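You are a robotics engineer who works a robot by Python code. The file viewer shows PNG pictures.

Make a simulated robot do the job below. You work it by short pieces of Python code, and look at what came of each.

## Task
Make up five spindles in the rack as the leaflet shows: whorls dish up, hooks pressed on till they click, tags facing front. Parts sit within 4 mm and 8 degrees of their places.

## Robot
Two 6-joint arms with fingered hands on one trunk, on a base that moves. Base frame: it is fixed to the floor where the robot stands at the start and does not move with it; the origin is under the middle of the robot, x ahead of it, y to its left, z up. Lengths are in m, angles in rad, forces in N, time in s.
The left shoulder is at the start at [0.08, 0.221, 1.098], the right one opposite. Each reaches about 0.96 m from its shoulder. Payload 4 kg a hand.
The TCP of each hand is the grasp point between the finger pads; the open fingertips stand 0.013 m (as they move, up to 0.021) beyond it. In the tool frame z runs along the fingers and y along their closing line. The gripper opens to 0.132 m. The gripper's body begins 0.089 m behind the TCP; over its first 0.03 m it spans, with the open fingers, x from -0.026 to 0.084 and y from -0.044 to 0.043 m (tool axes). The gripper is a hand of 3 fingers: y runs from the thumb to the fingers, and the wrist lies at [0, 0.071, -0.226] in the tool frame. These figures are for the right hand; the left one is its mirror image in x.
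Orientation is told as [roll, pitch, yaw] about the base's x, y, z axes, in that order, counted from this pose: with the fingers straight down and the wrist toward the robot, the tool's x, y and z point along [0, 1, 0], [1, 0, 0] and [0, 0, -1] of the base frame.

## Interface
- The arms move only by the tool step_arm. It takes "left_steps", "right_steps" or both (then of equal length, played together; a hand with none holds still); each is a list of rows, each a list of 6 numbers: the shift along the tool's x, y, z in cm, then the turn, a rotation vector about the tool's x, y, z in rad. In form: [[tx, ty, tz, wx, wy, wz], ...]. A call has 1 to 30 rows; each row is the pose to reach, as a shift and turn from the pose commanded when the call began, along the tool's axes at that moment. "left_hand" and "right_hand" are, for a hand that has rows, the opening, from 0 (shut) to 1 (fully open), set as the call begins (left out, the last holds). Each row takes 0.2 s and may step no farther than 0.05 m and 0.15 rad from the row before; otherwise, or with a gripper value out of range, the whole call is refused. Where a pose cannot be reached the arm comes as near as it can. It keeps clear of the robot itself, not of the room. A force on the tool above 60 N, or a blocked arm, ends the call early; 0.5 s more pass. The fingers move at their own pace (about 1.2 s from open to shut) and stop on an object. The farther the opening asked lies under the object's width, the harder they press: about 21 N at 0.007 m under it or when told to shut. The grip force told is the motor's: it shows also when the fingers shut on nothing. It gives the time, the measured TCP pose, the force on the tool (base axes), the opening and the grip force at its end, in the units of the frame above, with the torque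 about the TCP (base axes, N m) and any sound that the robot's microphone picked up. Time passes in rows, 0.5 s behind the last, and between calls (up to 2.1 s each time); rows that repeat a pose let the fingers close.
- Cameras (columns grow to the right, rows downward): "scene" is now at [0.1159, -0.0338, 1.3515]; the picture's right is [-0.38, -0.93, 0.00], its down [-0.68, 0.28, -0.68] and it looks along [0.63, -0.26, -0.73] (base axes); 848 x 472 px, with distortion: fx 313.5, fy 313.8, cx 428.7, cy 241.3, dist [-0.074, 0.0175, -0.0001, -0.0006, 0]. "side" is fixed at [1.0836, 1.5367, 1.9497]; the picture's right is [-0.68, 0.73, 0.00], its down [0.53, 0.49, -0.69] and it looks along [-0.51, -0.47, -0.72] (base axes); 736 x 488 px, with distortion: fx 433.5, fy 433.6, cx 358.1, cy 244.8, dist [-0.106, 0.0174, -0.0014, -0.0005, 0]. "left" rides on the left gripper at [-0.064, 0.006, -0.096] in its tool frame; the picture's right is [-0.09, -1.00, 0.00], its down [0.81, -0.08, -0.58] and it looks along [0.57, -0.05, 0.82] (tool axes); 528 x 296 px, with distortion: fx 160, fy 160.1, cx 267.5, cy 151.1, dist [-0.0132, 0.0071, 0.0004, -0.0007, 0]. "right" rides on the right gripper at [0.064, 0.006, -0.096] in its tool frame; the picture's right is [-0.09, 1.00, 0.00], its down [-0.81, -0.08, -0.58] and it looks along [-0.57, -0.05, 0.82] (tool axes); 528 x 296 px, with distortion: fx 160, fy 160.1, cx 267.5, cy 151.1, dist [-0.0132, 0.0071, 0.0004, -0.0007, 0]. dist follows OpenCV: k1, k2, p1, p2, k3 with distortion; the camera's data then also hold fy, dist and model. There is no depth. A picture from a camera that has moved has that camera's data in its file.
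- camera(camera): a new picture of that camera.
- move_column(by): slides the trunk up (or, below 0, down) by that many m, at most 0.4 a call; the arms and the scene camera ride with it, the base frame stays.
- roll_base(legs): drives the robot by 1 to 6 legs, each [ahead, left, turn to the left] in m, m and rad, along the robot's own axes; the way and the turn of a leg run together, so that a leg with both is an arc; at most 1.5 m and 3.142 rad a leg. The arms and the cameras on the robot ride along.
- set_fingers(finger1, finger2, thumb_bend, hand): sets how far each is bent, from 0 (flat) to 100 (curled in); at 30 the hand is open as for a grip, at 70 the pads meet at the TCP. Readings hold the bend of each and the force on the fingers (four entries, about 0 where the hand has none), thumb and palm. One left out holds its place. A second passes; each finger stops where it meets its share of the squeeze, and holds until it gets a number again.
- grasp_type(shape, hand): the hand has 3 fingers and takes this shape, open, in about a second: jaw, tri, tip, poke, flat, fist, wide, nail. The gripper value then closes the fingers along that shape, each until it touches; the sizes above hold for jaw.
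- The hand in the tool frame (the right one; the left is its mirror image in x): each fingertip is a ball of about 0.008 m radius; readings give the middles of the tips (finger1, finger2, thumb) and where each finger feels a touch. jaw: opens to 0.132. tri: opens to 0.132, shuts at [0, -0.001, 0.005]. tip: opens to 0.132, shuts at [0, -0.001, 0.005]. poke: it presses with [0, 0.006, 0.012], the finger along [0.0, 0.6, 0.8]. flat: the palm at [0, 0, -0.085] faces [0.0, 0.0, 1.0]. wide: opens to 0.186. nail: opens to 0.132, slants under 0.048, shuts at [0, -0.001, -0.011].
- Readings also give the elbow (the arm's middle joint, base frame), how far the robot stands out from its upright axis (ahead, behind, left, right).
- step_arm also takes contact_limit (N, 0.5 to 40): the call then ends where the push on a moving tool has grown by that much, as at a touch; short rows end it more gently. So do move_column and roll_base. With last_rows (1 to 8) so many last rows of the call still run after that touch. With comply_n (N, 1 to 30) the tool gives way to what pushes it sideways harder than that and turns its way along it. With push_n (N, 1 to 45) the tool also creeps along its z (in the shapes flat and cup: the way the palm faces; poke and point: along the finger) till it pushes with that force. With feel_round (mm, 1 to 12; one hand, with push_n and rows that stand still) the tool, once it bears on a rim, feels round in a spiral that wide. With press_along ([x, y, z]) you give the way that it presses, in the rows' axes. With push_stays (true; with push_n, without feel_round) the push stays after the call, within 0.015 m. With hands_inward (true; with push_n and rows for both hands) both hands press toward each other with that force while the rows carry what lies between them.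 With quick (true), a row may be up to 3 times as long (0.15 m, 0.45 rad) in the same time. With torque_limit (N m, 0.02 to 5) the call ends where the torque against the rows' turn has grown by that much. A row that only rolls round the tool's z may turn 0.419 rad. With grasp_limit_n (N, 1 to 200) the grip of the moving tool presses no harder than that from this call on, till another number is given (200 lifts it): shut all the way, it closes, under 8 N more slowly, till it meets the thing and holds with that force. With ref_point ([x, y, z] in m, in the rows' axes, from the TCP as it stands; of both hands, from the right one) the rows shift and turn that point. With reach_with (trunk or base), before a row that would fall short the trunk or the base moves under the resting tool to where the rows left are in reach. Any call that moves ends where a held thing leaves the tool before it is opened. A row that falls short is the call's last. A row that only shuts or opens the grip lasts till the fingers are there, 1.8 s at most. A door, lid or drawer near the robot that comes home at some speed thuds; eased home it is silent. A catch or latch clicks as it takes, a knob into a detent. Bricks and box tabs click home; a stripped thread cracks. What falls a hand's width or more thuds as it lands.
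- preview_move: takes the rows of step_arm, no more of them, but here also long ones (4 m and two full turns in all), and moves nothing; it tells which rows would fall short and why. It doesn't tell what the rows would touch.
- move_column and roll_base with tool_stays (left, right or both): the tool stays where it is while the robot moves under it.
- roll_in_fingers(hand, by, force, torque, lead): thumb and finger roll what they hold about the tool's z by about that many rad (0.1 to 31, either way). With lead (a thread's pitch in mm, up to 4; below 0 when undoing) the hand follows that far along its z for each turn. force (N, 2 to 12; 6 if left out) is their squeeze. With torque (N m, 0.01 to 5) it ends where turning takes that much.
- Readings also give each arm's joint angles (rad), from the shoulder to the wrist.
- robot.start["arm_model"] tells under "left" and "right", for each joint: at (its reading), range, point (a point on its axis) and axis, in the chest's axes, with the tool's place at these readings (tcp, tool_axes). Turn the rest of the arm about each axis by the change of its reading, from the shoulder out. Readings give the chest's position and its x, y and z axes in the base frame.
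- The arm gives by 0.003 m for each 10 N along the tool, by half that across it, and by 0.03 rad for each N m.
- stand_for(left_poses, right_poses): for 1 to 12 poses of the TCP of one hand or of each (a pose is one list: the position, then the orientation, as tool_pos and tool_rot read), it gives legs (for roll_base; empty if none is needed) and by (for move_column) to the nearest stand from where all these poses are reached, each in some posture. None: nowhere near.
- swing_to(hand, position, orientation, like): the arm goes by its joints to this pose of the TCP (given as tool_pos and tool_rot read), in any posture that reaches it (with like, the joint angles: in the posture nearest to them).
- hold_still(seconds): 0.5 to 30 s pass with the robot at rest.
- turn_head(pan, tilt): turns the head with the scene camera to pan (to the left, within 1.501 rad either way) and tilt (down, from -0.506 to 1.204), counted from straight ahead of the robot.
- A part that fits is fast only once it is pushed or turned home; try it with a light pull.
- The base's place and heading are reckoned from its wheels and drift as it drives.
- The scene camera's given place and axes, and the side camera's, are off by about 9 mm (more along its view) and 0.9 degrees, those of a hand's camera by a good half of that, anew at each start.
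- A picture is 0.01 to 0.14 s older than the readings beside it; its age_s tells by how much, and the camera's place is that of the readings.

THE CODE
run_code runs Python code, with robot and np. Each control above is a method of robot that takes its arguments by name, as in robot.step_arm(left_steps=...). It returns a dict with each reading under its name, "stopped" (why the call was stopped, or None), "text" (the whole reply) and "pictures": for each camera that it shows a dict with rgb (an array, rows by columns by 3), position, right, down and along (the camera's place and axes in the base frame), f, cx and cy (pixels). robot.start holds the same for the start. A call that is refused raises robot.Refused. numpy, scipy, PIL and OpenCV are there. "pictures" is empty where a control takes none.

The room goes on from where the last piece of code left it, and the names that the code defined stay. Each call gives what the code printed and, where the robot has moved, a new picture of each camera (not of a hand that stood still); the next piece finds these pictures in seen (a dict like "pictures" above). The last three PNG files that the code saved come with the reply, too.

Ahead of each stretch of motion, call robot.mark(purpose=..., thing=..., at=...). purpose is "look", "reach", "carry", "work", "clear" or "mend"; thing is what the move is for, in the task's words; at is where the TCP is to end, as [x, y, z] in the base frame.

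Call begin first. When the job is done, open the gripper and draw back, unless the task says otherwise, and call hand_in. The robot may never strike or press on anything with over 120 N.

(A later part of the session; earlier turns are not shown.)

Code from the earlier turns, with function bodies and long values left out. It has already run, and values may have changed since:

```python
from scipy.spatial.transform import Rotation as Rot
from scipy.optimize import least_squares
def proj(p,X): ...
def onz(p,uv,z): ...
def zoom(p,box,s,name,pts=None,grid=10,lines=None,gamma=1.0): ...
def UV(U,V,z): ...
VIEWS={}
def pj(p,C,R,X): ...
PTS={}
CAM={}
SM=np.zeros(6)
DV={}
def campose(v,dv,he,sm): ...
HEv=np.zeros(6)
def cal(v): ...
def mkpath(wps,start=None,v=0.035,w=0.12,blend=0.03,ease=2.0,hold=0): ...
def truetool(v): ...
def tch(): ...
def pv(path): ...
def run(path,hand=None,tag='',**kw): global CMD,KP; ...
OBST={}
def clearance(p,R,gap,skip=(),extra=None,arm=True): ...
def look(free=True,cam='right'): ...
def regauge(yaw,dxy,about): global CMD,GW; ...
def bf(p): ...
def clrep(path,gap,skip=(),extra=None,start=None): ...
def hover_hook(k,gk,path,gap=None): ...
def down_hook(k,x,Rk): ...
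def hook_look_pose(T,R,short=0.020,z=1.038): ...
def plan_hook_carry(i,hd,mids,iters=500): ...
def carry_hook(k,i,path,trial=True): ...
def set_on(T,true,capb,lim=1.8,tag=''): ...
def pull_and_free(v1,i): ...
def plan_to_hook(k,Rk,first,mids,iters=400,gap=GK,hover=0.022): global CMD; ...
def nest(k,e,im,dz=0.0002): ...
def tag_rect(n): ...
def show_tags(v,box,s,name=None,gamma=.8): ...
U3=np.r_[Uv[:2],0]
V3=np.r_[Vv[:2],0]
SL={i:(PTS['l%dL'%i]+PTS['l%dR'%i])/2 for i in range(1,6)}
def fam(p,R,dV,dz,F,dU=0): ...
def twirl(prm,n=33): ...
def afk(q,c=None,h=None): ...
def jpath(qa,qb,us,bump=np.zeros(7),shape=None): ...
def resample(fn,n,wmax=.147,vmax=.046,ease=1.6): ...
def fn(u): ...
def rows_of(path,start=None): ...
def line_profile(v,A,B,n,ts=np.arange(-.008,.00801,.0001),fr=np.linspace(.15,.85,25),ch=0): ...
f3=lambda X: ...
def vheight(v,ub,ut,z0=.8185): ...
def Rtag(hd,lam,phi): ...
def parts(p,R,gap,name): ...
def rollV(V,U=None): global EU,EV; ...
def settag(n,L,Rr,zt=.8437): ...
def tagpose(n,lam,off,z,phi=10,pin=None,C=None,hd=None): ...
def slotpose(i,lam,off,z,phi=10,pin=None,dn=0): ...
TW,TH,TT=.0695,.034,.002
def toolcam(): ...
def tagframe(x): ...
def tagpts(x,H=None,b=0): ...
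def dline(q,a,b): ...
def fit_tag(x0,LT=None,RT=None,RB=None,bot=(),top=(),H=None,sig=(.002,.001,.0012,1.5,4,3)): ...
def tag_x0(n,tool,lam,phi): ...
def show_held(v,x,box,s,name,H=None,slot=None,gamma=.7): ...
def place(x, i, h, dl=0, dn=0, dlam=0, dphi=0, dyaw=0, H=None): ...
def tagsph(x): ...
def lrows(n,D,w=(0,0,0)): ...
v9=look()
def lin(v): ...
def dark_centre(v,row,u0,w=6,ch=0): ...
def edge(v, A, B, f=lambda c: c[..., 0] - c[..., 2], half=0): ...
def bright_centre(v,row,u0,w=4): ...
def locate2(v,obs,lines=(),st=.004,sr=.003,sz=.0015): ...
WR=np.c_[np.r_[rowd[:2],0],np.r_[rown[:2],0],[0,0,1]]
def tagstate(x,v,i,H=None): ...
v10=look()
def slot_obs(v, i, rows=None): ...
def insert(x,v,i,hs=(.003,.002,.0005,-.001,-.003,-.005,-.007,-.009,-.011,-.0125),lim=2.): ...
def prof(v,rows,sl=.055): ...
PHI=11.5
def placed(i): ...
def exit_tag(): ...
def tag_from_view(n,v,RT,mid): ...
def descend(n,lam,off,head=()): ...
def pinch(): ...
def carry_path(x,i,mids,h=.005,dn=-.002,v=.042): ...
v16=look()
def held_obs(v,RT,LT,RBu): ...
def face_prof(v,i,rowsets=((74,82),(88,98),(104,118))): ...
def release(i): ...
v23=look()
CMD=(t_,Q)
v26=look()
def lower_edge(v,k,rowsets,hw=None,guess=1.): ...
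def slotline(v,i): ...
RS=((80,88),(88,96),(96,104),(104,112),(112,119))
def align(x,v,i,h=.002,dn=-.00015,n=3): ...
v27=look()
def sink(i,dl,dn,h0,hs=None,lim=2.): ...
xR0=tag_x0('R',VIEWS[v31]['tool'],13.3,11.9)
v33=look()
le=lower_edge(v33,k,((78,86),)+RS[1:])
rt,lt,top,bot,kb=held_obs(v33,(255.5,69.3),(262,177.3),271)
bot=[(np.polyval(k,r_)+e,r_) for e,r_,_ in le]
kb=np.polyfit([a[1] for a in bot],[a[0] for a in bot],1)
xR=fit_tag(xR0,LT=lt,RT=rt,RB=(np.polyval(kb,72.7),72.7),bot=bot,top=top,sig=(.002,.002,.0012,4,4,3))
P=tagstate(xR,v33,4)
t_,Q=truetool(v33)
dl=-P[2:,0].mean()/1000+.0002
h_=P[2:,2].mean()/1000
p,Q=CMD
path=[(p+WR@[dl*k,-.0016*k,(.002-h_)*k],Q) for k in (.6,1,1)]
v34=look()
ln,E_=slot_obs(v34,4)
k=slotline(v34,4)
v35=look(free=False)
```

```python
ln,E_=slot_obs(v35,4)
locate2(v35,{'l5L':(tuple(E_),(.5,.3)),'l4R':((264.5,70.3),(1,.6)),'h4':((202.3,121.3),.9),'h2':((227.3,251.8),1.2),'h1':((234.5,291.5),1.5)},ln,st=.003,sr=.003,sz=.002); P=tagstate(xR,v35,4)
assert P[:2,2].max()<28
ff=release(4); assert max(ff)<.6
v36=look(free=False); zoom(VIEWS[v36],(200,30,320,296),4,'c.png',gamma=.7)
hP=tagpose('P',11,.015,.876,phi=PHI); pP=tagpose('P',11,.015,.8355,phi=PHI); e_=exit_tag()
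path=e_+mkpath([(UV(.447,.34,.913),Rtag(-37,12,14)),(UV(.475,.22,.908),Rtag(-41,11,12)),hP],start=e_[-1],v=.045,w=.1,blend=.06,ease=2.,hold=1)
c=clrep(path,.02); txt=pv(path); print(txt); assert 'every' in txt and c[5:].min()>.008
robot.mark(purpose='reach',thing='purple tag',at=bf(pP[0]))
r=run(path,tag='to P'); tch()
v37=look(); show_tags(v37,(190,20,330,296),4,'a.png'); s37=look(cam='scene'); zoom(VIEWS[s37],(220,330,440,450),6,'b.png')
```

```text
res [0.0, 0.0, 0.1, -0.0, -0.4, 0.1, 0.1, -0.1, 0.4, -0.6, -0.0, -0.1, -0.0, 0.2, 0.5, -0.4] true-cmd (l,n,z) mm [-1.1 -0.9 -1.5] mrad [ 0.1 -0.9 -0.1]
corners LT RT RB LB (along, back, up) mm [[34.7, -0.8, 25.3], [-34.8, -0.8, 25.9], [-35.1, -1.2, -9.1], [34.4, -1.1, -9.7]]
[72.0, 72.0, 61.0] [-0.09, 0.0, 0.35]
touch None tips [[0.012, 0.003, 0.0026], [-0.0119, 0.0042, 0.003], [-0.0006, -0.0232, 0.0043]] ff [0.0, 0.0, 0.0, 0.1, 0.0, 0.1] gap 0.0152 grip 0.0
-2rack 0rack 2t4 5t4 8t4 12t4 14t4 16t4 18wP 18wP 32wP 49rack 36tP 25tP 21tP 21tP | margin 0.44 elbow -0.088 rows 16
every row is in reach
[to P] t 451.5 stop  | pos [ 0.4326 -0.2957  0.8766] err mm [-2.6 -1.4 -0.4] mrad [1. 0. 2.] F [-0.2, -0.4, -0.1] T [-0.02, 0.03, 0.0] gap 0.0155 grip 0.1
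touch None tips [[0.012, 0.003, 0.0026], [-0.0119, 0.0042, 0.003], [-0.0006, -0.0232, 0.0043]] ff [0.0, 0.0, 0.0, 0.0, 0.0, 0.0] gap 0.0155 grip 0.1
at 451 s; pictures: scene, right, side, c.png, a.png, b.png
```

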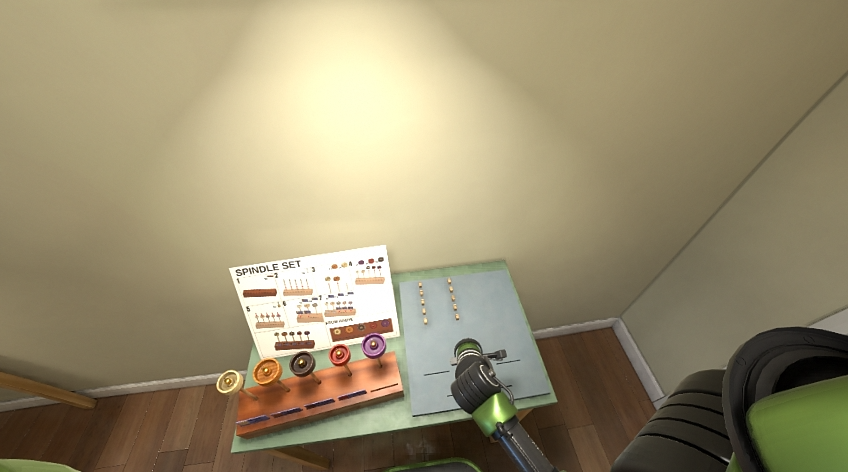

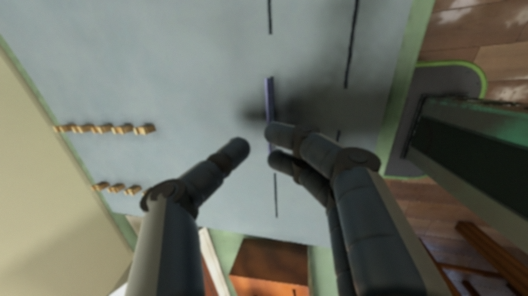

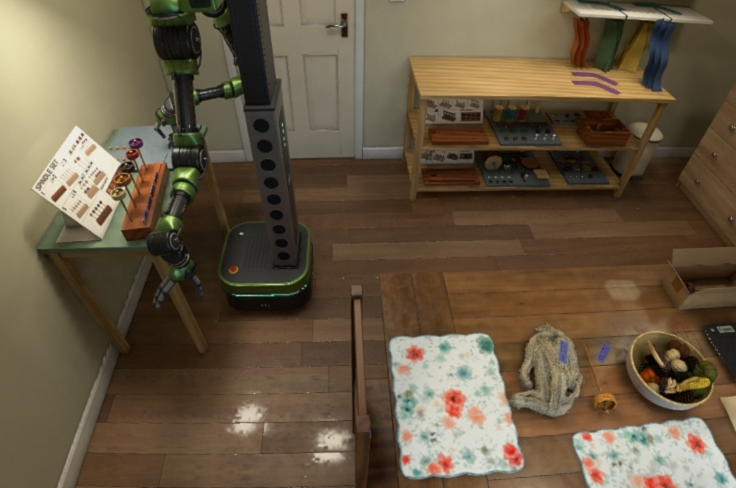

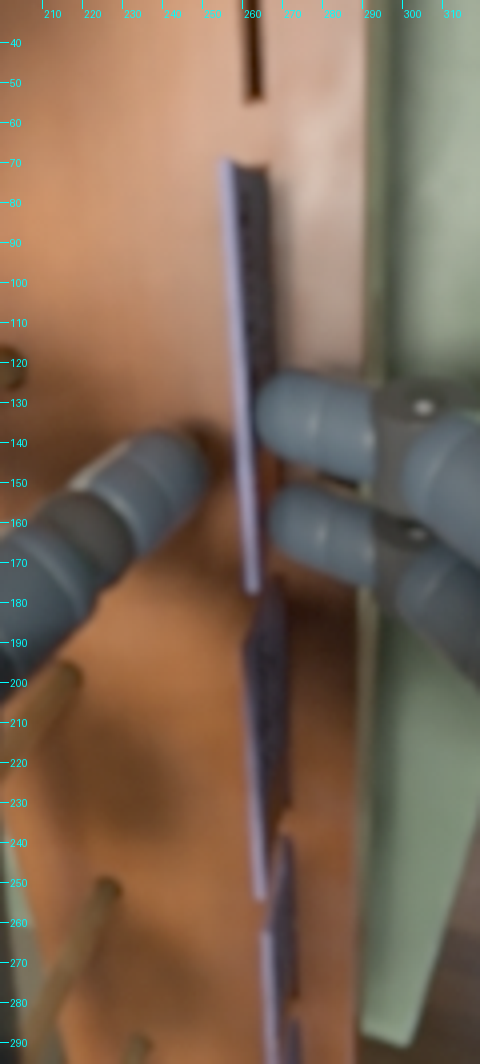

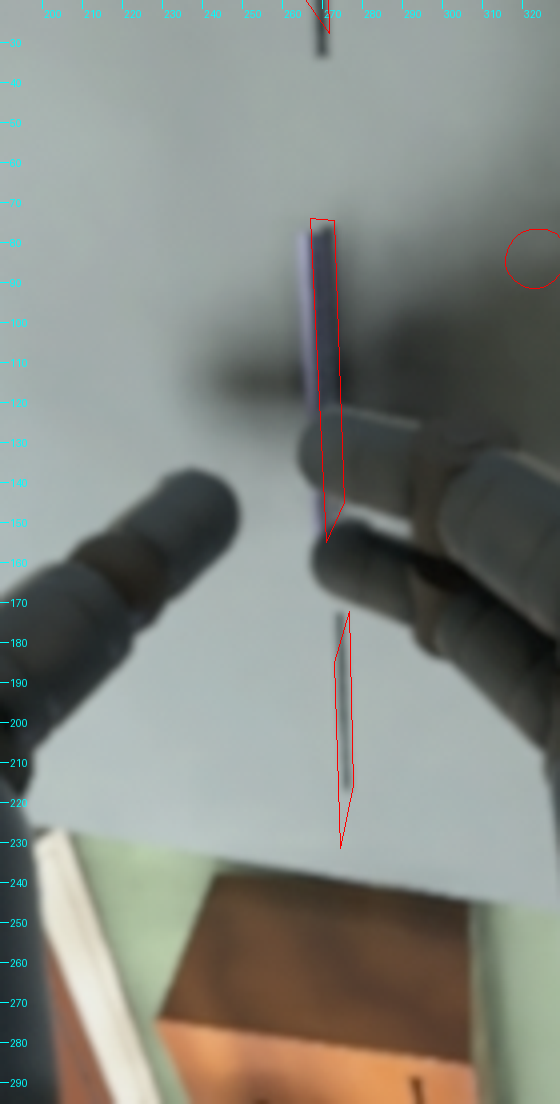

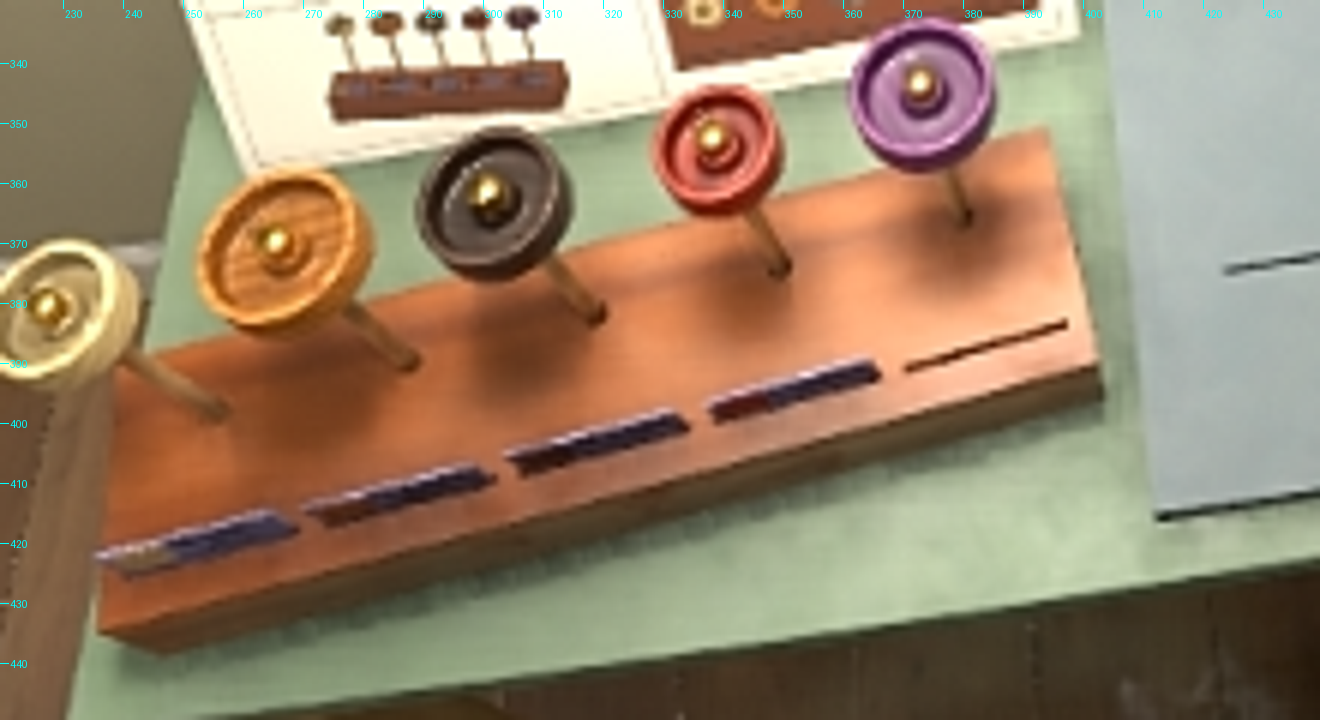

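```python
locate2(v37,{'rBR':((229,274),.9),'rFR':((308,285.6),.9),'l5R':((293,288.6),(.6,.8))},[],st=.003,sr=.002,sz=.001)
tag_from_view('P',v37,(bright_centre(v37,84,265.3)[0]-.35,77.3),(bright_centre(v37,110,266.7)[0],110))
t_,Q=truetool(v37); regauge(0,t_-CMD[0],CMD[0]); CMD=(t_,Q)
path,pP=descend('P',11,.015); path=[((CMD[0]*2+path[0][0])/3+[0,0,.001],CMD[1])]+path; print([f3(a[0]).tolist() for a in path],pv(path))
robot.mark(purpose='reach',thing='purple tag',at=bf(pP[0]))
r=run(path,tag='down P'); tch()
v38=look(); show_tags(v38,(200,40,340,210),6,'a.png')
```

```text
res [-0.2, 0.4, -0.5, 0.1, 0.8, -0.8] true-cmd (l,n,z) mm [-1.5 -2.4 -0.4] mrad [-0.1 -0.4  0.3]
P moved mm [-0.4  0.1] dir -1.0
GW yaw mrad 0.0 shift at TCP mm [-1.   0.1  0. ]
[[0.513, 0.098, 0.873], [0.512, 0.1, 0.865], [0.512, 0.1, 0.855], [0.512, 0.1, 0.846], [0.514, 0.1, 0.84], [0.515, 0.1, 0.837], [0.515, 0.1, 0.837]] every row is in reach
[down P] t 453.0 stop  | pos [ 0.435  -0.2939  0.837 ] err mm [0.1 0.1 0.5] mrad [ 2. -0. -1.] F [-0.3, -0.3, 0.6] T [0.0, 0.0, -0.01] gap 0.0155 grip 0.1
touch None tips [[0.012, 0.003, 0.0026], [-0.0119, 0.0042, 0.003], [-0.0006, -0.0232, 0.0043]] ff [0.0, 0.0, 0.1, 0.0, 0.0, 0.0] gap 0.0155 grip 0.1
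at 453 s; pictures: scene, right, side, a.png
```

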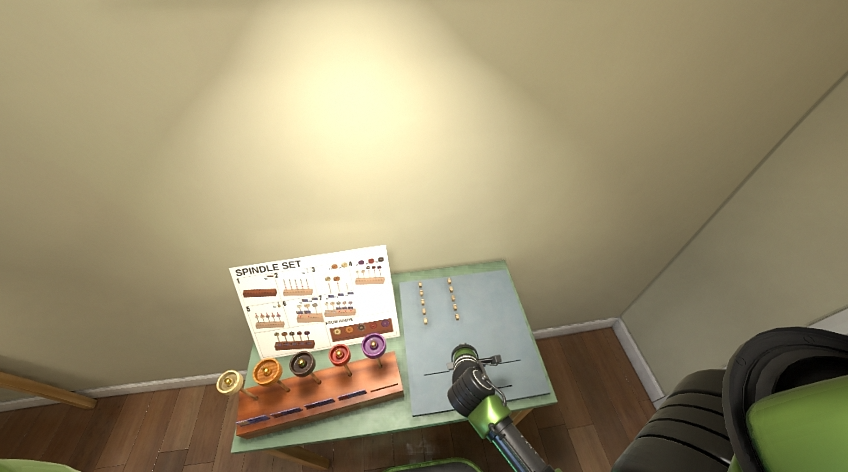

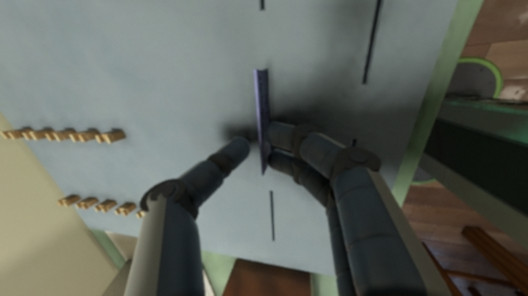

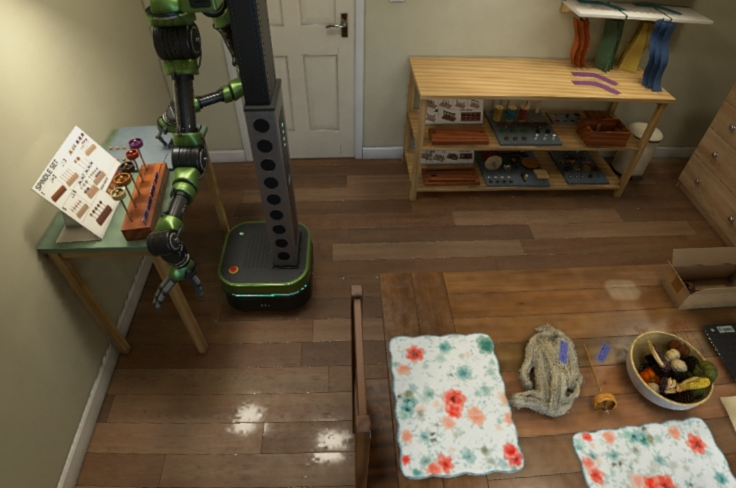

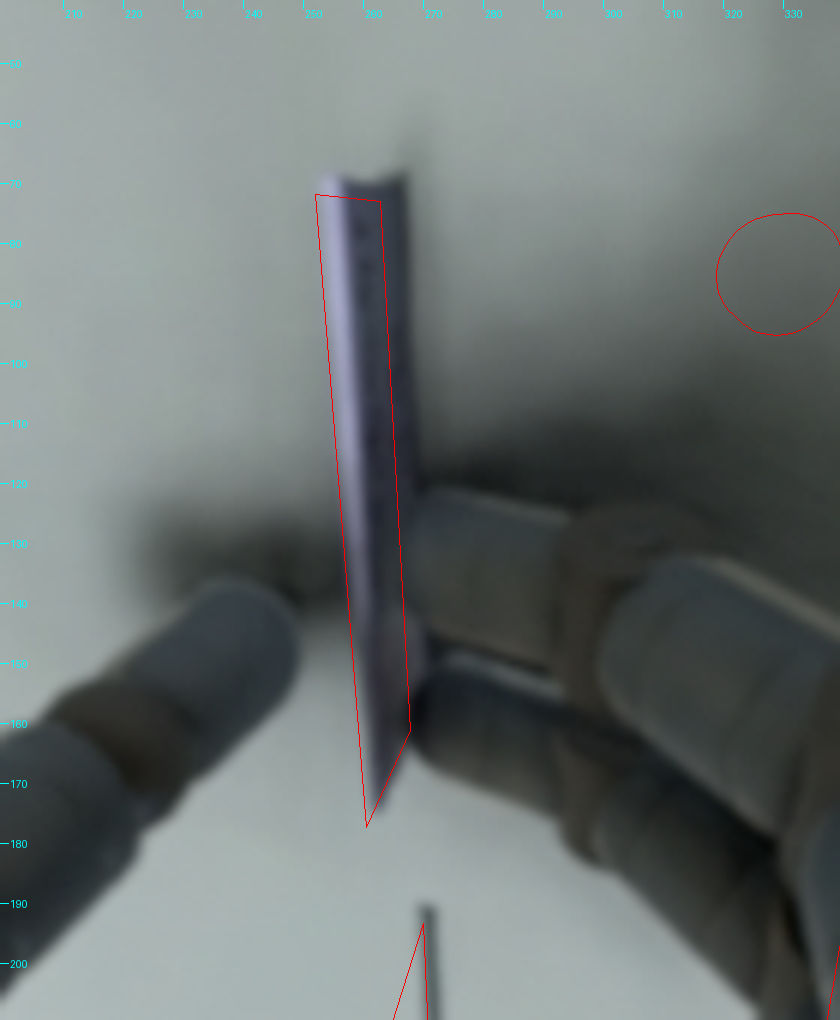

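```python
xP0=tag_x0('P',VIEWS[v38]['tool'],12.3,11.9); xP0[1]=-.0053; xP0[0]+=.0021; xP0[2]+=.0006; print(xP0); regauge(0,.002*V3+.0015*U3,CMD[0])
OBST.pop('tP'); ex=tagsph(xP0); mids=[(UV(.492,.165,.905),Rtag(-42,12,12))]
path=carry_path(xP0,5,mids,h=.0045,dn=-.0005); c=clrep(path,.016,extra=ex); txt=pv(path); print(txt)
assert 'every' in txt and c[:-4].min()>.008
ff=pinch(); v39=look(free=False)
assert min(ff[0],ff[1])>.8 and ff[4]>3
robot.mark(purpose='carry',thing='purple tag',at=bf(place(xP0,5,-.009)[0]))
r=run(path,tag='carry P'); tch()
v40=look(); zoom(VIEWS[v40],(160,20,320,296),4,'a.png',gamma=.7,pts=[proj(cal(v40),PTS[k]) for k in ('l5R','rFR','rBR','h5','h3')]); zoom(VIEWS[v40],(240,45,310,195),8,'b.png',gamma=.6)
```

```text
[ 0.0186 -0.0053 -0.0021 12.3    11.9     0.    ]
GW yaw mrad 0.0 shift at TCP mm [1.5 0.5 0. ]
116c11 116c11 118c11 120c11 125c11 128wP 97rack 56rack 17rack 11rack 10rack 7rack 4rack 2rack 2rack | margin 0.44 elbow -0.104 rows 15
every row is in reach
[73.0, 73.0, 69.0] [-0.09, 0.04, -0.3]
touch [[0.0119, -0.0039, 0.0024], [-0.0119, -0.0038, 0.0024], [0.0001, -0.0065, 0.0046]] tips [[0.0114, 0.002, 0.001], [-0.012, 0.0018, 0.0012], [0.0003, -0.0128, 0.0047]] ff [2.1, 1.6, 0.0, 0.1, 4.0, 0.0] gap 0.0043 grip 3.9
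[carry P] t 457.5 stop  | pos [ 0.5855 -0.0916  0.8942] err mm [ 0.6 -0.9  0.1] mrad [ 3.  2. -0.] F [0.4, 0.3, 0.1] T [0.02, -0.02, -0.02] gap 0.0037 grip 6.2
touch [[0.0122, -0.0042, 0.0024], [-0.0117, -0.0037, 0.0027], [0.0003, -0.0063, 0.0031]] tips [[0.0121, 0.0012, 0.0], [-0.0112, 0.0009, 0.001], [0.0001, -0.012, 0.0048]] ff [3.3, 3.3, 0.0, 0.1, 6.5, 0.0] gap 0.0037 grip 6.2
at 457 s; pictures: scene, right, side, a.png, b.png
```

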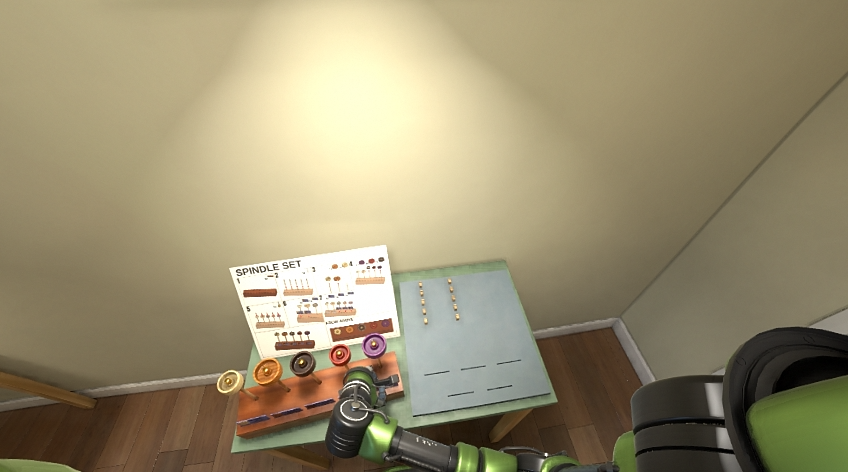

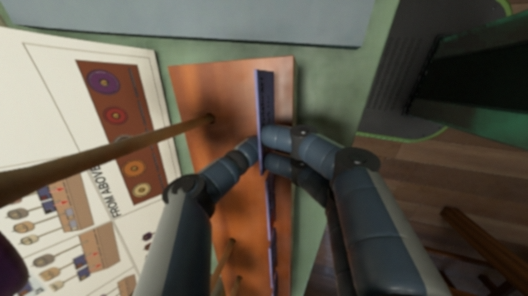

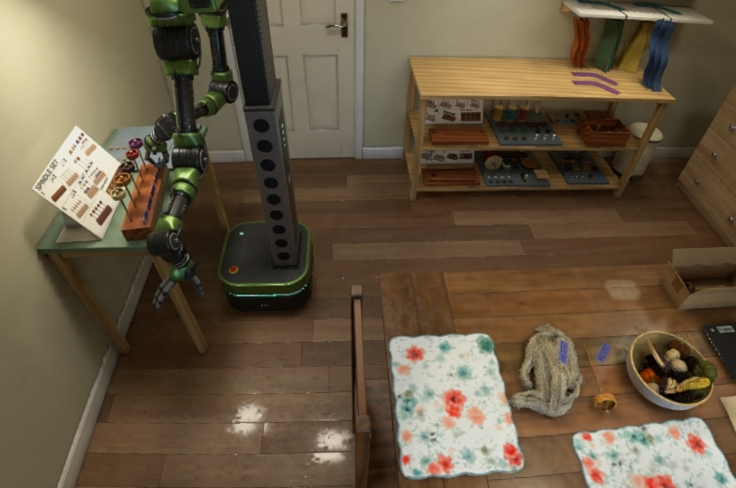

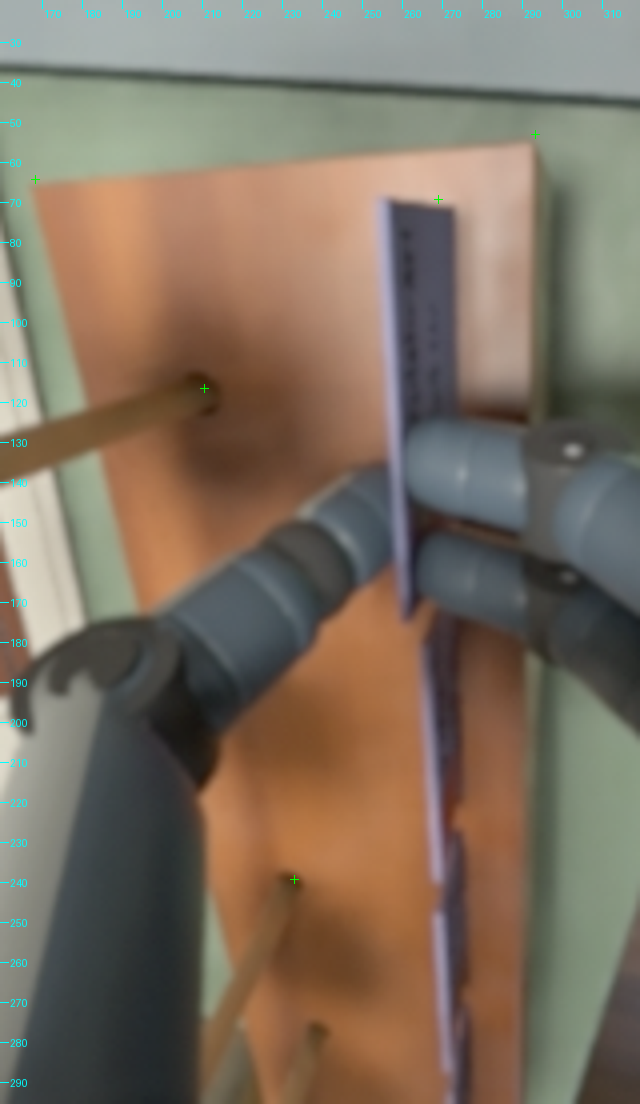

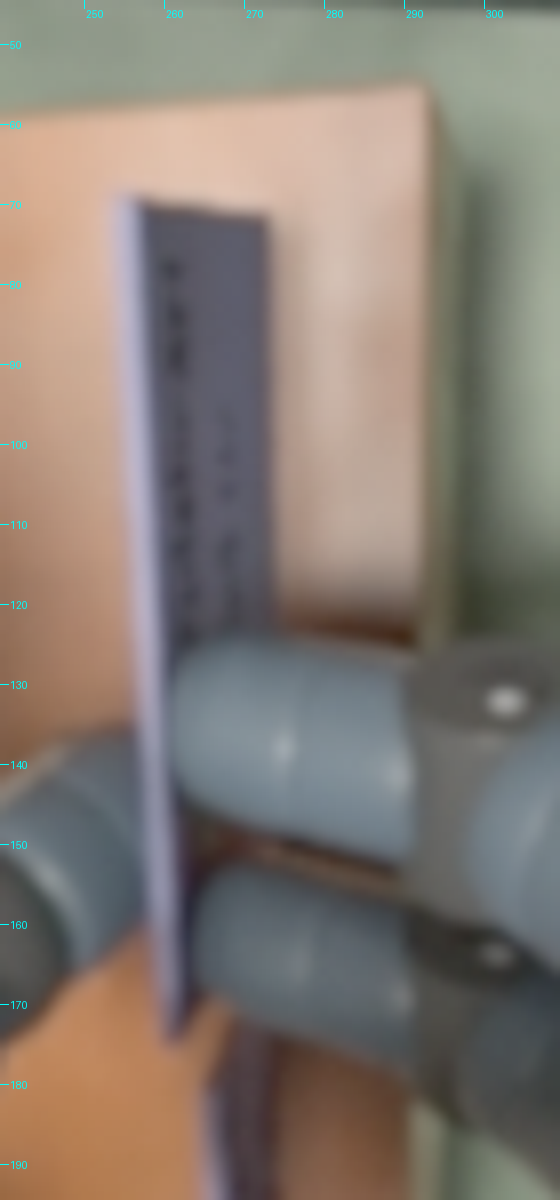

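```python
def front_edge(v,rows,nf=-.0185):
    p=cal(v); X=np.array([SL[3]+a*WR[:,0]+nf*WR[:,1] for a in np.linspace(-.21,.21,60)]); X=X[(X-p['position'])@p['along']>.03]; uv=proj(p,X); out=[]
    for row in rows:
        u=np.interp(row,uv[::1,1],uv[::1,0])
        for it in range(2): u=edge(v,(u-3,row),(u+3,row),lambda c:c[...,0],half=2)[0]
        out.append((u,row))
    return out
for v in (v9,v10,v16,v26,v27,v33):
    fe=front_edge(v,(20,40,60,75,90,105)+((215,235,255) if v in (v26,v27,v33) else ())); print(v,[round(1000*(onz(cal(v),q_,SL[3][2])-SL[3])@WR[:,1],2) for q_ in fe])
print({k:np.round(1000*(PTS[k]-SL[3])@WR,1).tolist() for k in ('rFL','rBL','rFR','rBR','h5','h3')})
p=cal(v23); a=edge(v23,(296.2,225),(297.2,234),lambda c:c[...,0]); b=edge(v23,(296,218),(296,226),lambda c:c[...,0],half=2); print('v23 slot end / rack end',[np.round(1000*(onz(p,q_,SL[3][2])-SL[3])@WR,1) for q_ in (a,b)])
for v in [n for n in VIEWS if n[0]=='R' and n[1:].isdigit() and 'tool' in VIEWS[n]]:
    p=cal(v); X=PTS['l5R']; 
    if (X-p['position'])@p['along']>.02:
        uv=proj(p,X); dist=np.linalg.norm(X-p['position'])
        if 15<uv[0]<510 and 15<uv[1]<280 and dist<.22: print(v,np.round(uv),round(dist,3),end='; ')
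```

```text
R106 [np.float64(-18.8), np.float64(-18.81), np.float64(-18.95), np.float64(-19.01), np.float64(-19.15), np.float64(-19.28)]
R108 [np.float64(-18.87), np.float64(-18.81), np.float64(-18.73), np.float64(-18.9), np.float64(-18.83), np.float64(-19.07)]
R115 [np.float64(-18.62), np.float64(-18.69), np.float64(-18.84), np.float64(-18.99), np.float64(-18.85), np.float64(-18.86)]
R127 [np.float64(-18.69), np.float64(-18.76), np.float64(-18.71), np.float64(-18.76), np.float64(-18.95), np.float64(-19.12), np.float64(-21.24), np.float64(-19.38), np.float64(-19.46)]
R128 [np.float64(-18.8), np.float64(-18.8), np.float64(-18.78), np.float64(-18.73), np.float64(-18.89), np.float64(-18.96), np.float64(-21.68), np.float64(-19.43), np.float64(-18.96)]
R135 [np.float64(-18.7), np.float64(-18.71), np.float64(-18.58), np.float64(-18.68), np.float64(-18.8), np.float64(-18.83), np.float64(-20.59), np.float64(-19.73), np.float64(-19.74)]
{'rFL': [209.7, -18.6, 0.0], 'rBL': [210.7, 91.4, 0.0], 'rFR': [-210.0, -18.4, -0.0], 'rBR': [-209.9, 90.2, 0.0], 'h5': [-164.0, 58.0, 0.0], 'h3': [0.1, 57.9, 0.0]}
v23 slot end / rack end [array([-199.2,   -0.2,    0. ]), array([-210. ,   -0.6,    0. ])]
R32 [320. 244.] 0.191; R55 [215. 192.] 0.157; R56 [206. 222.] 0.143; R96 [298. 266.] 0.217; R122 [298. 229.] 0.183; R124 [296. 229.] 0.183; R125 [296. 271.] 0.159; R126 [297. 271.] 0.159; R143 [269.  69.] 0.139;
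at 457 s; pictures: none, as the robot has not moved
```

```python
def locate5(v,obs):
    p=VIEWS[v]; fe=front_edge(v,(62,70,78,86,94,102)); fe2=front_edge(v,(240,260,280)); p0_=cal(v)
    re_=[]
    for nn in (-.010,0,.012,.03,.05,.07):
        uv=proj(p0_,SL[3]+WR@[-.2101,nn,0]); q_=uv
        for it in range(2): q_=edge(v,(uv[0],q_[1]-4),(uv[0],q_[1]+4),lambda c:c[...,0]-c[...,1],half=2)
        re_.append(q_)
    X=np.array([PTS[n] for n in obs]); U_=np.array([o[0] for o in obs.values()]); S_=np.array([o[1] for o in obs.values()])[:,None]
    def f(y):
        C,Q=campose(v,y,HEv,SM); r=list(((pj(p,C,Q,X)-U_)/S_).ravel()); pp=dict(p); pp['position']=C; pp['right'],pp['down'],pp['along']=Q.T; L=lambda uv:(onz(pp,uv,SL[3][2])-SL[3])@WR
        r+=[(L(uv)[1]+.01882)/.00015 for uv in fe]+[(L(uv)[1]+.0194)/.0005 for uv in fe2]+[(L(uv)[0]+.2101)/.0004 for uv in re_]
        return np.r_[r,y/np.array([.003,.003,.001,.002,.002,.002])]
    s=least_squares(f,np.zeros(6),x_scale=.001,loss='soft_l1',f_scale=2); DV[v]=s.x; CAM[v]=campose(v,s.x,HEv,SM); t_,Q=truetool(v)
    print('res',np.round(s.fun[:-6],1).tolist(),'true-cmd (l,n,z) mm',np.round(1000*(t_-p['cmd'][0])@WR,1),'mrad',np.round(1000*Rot.from_matrix(Q@p['cmd'][1].T).as_rotvec()@WR,1))
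locate5(v40,{'h5':((209.5,117.7),.9),'h3':((232.3,240.3),1.2),'h2':((238.8,277.6),1.2),'rBR':((167.3,66),.9)})
rt,lt,top,bot,kb=held_obs(v40,(255.3,69),(261.3,175),273)
bot=[tuple(edge(v40,(269.3+(row-75)*.02,row),(277.3+(row-75)*.02,row),lambda c:c[...,0],half=1)) for row in (76,82,88,94,100,106,112)]; print(np.round(bot,2).tolist()); kb=np.polyfit([a[1] for a in bot],[a[0] for a in bot],1)
print([np.round(edge(v40,(u,65),(u,77)),2) for u in (259,262,265,268,271)],proj(cal(v40),PTS['l5R']))
xP=fit_tag(xP0,LT=lt,RT=rt,RB=(np.polyval(kb,71.3),71.3),bot=bot,top=top,sig=(.002,.002,.0012,4,4,3)); P=tagstate(xP,v40,5)
show_held(v40,xP,(240,40,300,195),7,'a.png',slot=5,gamma=.6)
# how this edge measure compared with the fitted profile for the maple tag
print([round(edge(v9,(266+(row-77)*.035,row),(274+(row-77)*.035,row),lambda c:c[...,0],half=1)[0],2) for row in (84,92,100)],[round(np.polyval(slotline(v10,1),r_)+e,2) for e,r_,_ in lower_edge(v10,slotline(v10,1),RS[:3])])
```

```text
res [0.4, 0.4, 0.2, -0.1, 0.5, -0.2, 0.3, -0.2, 1.2, 0.4, -0.3, -1.1, -0.3, -0.1, -0.9, 0.3, 0.7, -0.1, 0.1, -0.2, -0.0, 0.3, 0.2] true-cmd (l,n,z) mm [-1.1 -0.7 -0.7] mrad [ 0.2 -0.2  0.1]
RT [254.8  68.9] LT [260.7 174.1] top res [-0.  -0.1  0.   0.   0.1  0.1 -0.  -0.1] bot [[273.2, 75.0], [273.3, 83.0], [273.6, 91.0], [273.6, 99.0], [273.9, 107.0], [274.0, 115.0]]
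[[273.8, 76.0], [273.94, 82.0], [274.01, 88.0], [274.1, 94.0], [274.08, 100.0], [274.03, 106.0], [274.29, 112.0]]
[array([259.  ,  69.75]), array([262. ,  69.9]), array([265.  ,  70.21]), array([268.  ,  70.74]), array([271.  ,  71.06])] [268.2296  70.9109]
tag in tool [17.7 -6.  -0.9] [11.5 17.2  0. ] res [-0.   0.4  0.1  0.  -0.2 -0.3  0.   0.2  0.1  0.2 -0.1 -0.4  0.1  0.2  0.4 -0.1 -0.  -0.4 -0.3 -0.1  0.2  0.9 -0.4 -0.4  1.  -0.2  1.3  0. ]
corners LT RT RB LB (along, back, up) mm [[34.2, 0.5, 37.0], [-35.2, -0.7, 38.0], [-35.7, -3.9, 3.1], [33.8, -2.7, 2.1]]
[np.float64(270.42), np.float64(271.14), np.float64(270.97)] [np.float64(270.71), np.float64(271.16), np.float64(271.55)]
at 457 s; pictures: a.png
```

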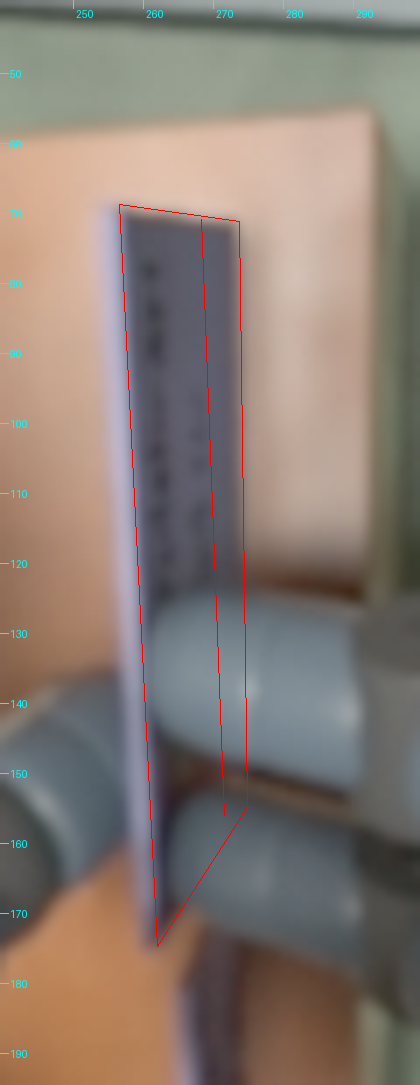

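```python
bot=[(a[0]-.25,a[1]) for a in bot]; xP=fit_tag(xP0,LT=lt,RT=rt,RB=(np.polyval(kb,71.3)-.25,71.3),bot=bot,top=top,sig=(.002,.002,.0012,4,4,3))
t_,Q=truetool(v40); regauge(0,t_-CMD[0],CMD[0])
path=align(xP,v40,5,h=.0025,dn=0,n=4); path=[(p_+.0003*WR[:,0],Q_) for p_,Q_ in path]; print(clearance(*path[-1],.016,skip=('rack','t4'),arm=False),pv(path))
robot.mark(purpose='carry',thing='purple tag',at=bf(place(xP,5,-.009)[0]))
r=run(path,tag='align P'); tch()
v41=look(); zoom(VIEWS[v41],(160,20,320,296),4,'a.png',gamma=.7,pts=[proj(cal(v41),PTS[k_]) for k_ in ('l5R','rFR','rBR','h5','h3','h2')]); zoom(VIEWS[v41],(240,45,310,195),8,'b.png',gamma=.6)
```

```text
tag in tool [17.7 -6.  -0.9] [11.5 16.9 -0.1] res [-0.   0.5  0.1 -0.  -0.2 -0.3  0.   0.2  0.1  0.2 -0.1 -0.4  0.   0.2  0.4 -0.1 -0.  -0.4 -0.3 -0.1  0.2  0.8 -0.4 -0.4  1.  -0.2  1.2 -0. ]
GW yaw mrad 0.0 shift at TCP mm [ 0.3 -0.   0. ]
(np.float64(0.018185409422631357), 'wP') every row is in reach
[align P] t 458.6 stop  | pos [ 0.5842 -0.0925  0.8931] err mm [-0.3 -1.7 -0.7] mrad [-0.  4.  2.] F [-0.9, -0.1, -0.5] T [-0.01, 0.01, 0.01] gap 0.0037 grip 6.8
touch [[0.012, -0.0032, 0.0026], [-0.012, -0.0035, 0.0021], [-0.0001, -0.0063, 0.003]] tips [[0.0121, 0.0012, 0.0], [-0.0124, 0.0005, -0.0004], [0.0001, -0.012, 0.0048]] ff [3.4, 3.3, 0.0, 0.0, 6.6, 0.0] gap 0.0037 grip 6.8
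at 459 s; pictures: scene, right, side, a.png, b.png
```

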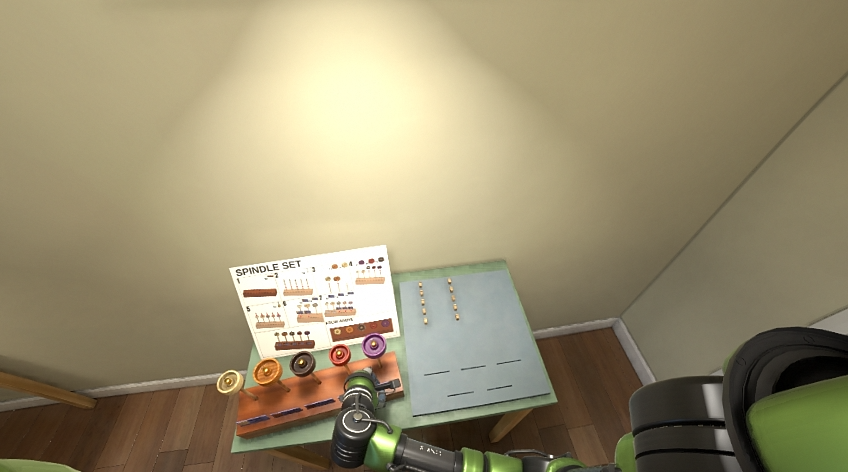

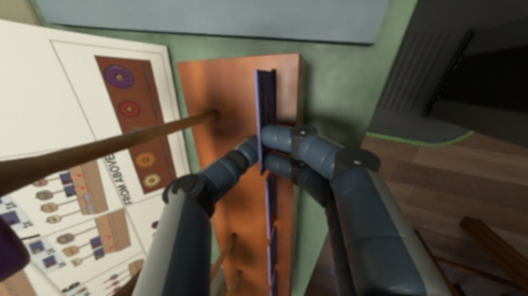

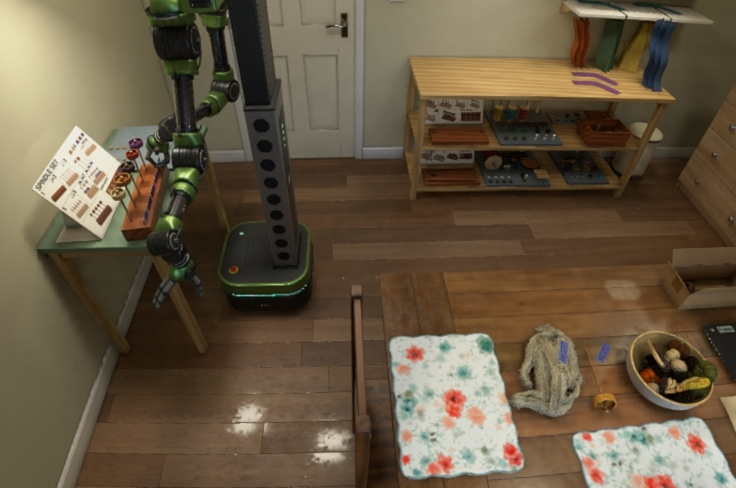

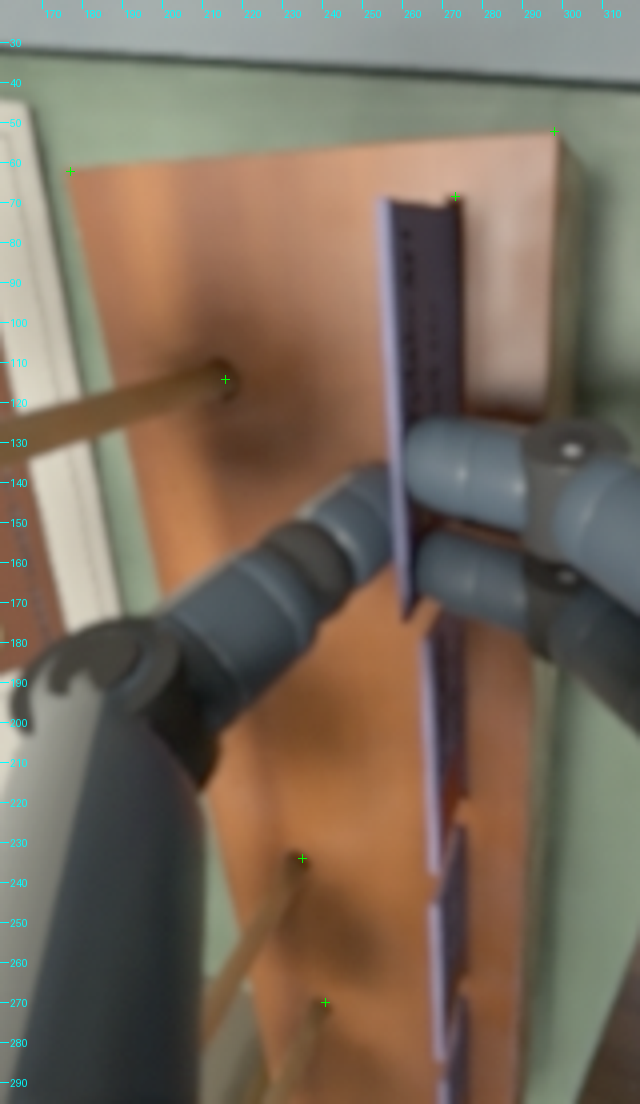

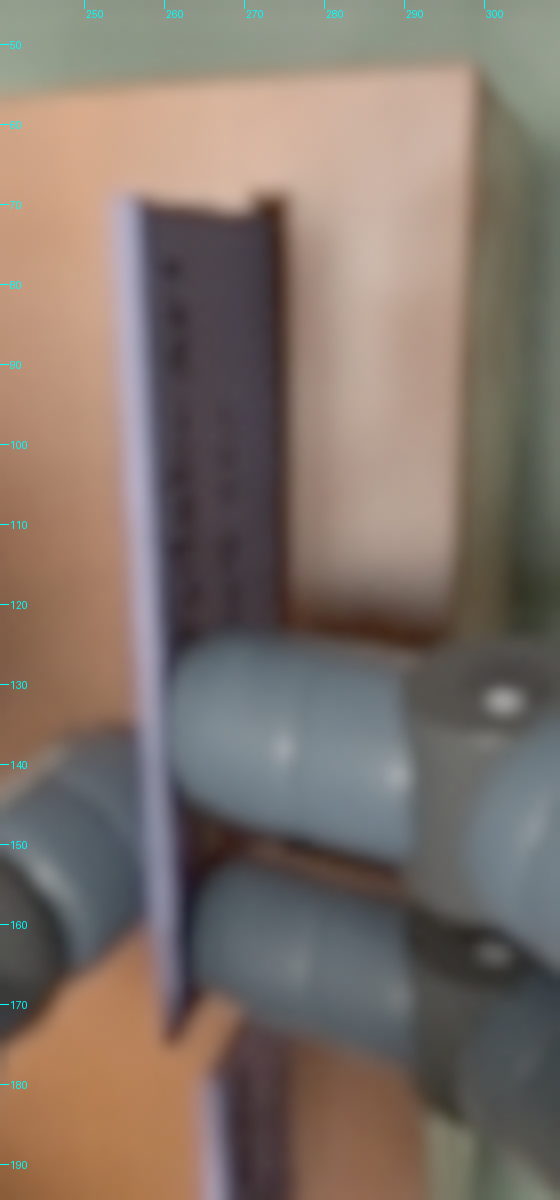

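```python
locate5(v41,{'h5':((215.3,114.8),.9),'h3':((234,235),1.2),'rBR':((176.2,62),.9),'l5R':((273.1,68.6),.4)})
L_=proj(cal(v41),np.array([SL[5]-.036*WR[:,0],SL[5]+.005*WR[:,0]])); k=np.polyfit(L_[:,1],L_[:,0],1)
print([a[0] for a in lower_edge(v41,k,((75,81),)+RS)]); P=tagstate(xP,v41,5)
print('slot front edge seen', [round(edge(v41,(np.polyval(k,row)-1,row),(np.polyval(k,row)+6,row),lambda c:c[...,0],half=2)[0]-np.polyval(k,row),2) for row in (78,90,102)])
for v,i in ((v27,3),(v33,4)):
    k_=slotline(v,i); print(v,[round(edge(v,(np.polyval(k_,row)-1,row),(np.polyval(k_,row)+6,row),lambda c:c[...,0],half=2)[0]-np.polyval(k_,row),2) for row in (80,90,102)])
print(edge(v41,(273,64),(273,72),lambda c:c[...,0]),[np.round(edge(v41,(u,65),(u,77)),2) for u in (262,265,268)])
```

```text
res [-0.1, -0.5, 0.4, -0.5, 0.3, -0.0, -0.2, -0.3, -0.4, -1.0, -0.0, 0.1, 0.7, 0.3, 1.1, -0.0, 0.1, -0.3, -0.3, -0.5, 0.1, 0.1, 0.1] true-cmd (l,n,z) mm [ 0.  -0.1 -0.8] mrad [ 0.2 -0.4  2.1]
[np.float64(-0.02), np.float64(0.14), np.float64(0.34), np.float64(0.57), np.float64(0.49), np.float64(0.55)]
corners LT RT RB LB (along, back, up) mm [[35.2, -0.1, 37.2], [-34.3, 0.1, 37.2], [-34.4, 0.1, 2.2], [35.1, -0.1, 2.2]]
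slot front edge seen [np.float64(2.82), np.float64(2.82), np.float64(2.73)]
R128 [np.float64(2.21), np.float64(2.49), np.float64(2.49)]
R135 [np.float64(2.1), np.float64(2.13), np.float64(2.25)]
[273.      68.8113] [array([262.,  70.]), array([265. ,  70.2]), array([268.  ,  70.87])]
at 459 s; pictures: none, as the robot has not moved
```

```python
print(k, np.round(proj(toolcam(),tagpts(xP,None,-TT/2)[2:]),2))
r=sink(5,-.0002,-.0006,.0022)
v42=look(free=False); zoom(VIEWS[v42],(160,20,320,296),4,'a.png',gamma=.7)
```

```text
[  0.0131 272.1388] [[273.46  71.13]
 [274.62 154.82]]
[sink 5] t 461.5 stop stopped in row 10 (right hand): the force on the tool change | pos [ 0.5835 -0.092   0.8821] err mm [-0.5 -1.4  2.7] mrad [-0.  4.  2.] F [0.0, -0.5, -0.8] T [0.01, -0.03, 0.0] gap 0.0037 grip 6.9
h now -9.3 stopped in row 10 (right hand): the force on the tool changed by as much as was asked; the commanded pose now lies on the row's line, as far along as the tool got
touch [[0.012, -0.0051, 0.0018], [-0.011, -0.0049, 0.002], [-0.0007, -0.0065, 0.0033]] tips [[0.0121, 0.0012, 0.0], [-0.0124, 0.0005, -0.0004], [0.0001, -0.012, 0.0048]] ff [3.3, 3.2, 0.0, 0.0, 7.2, 0.1] gap 0.0037 grip 6.9
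at 462 s; pictures: scene, right, side, a.png
```

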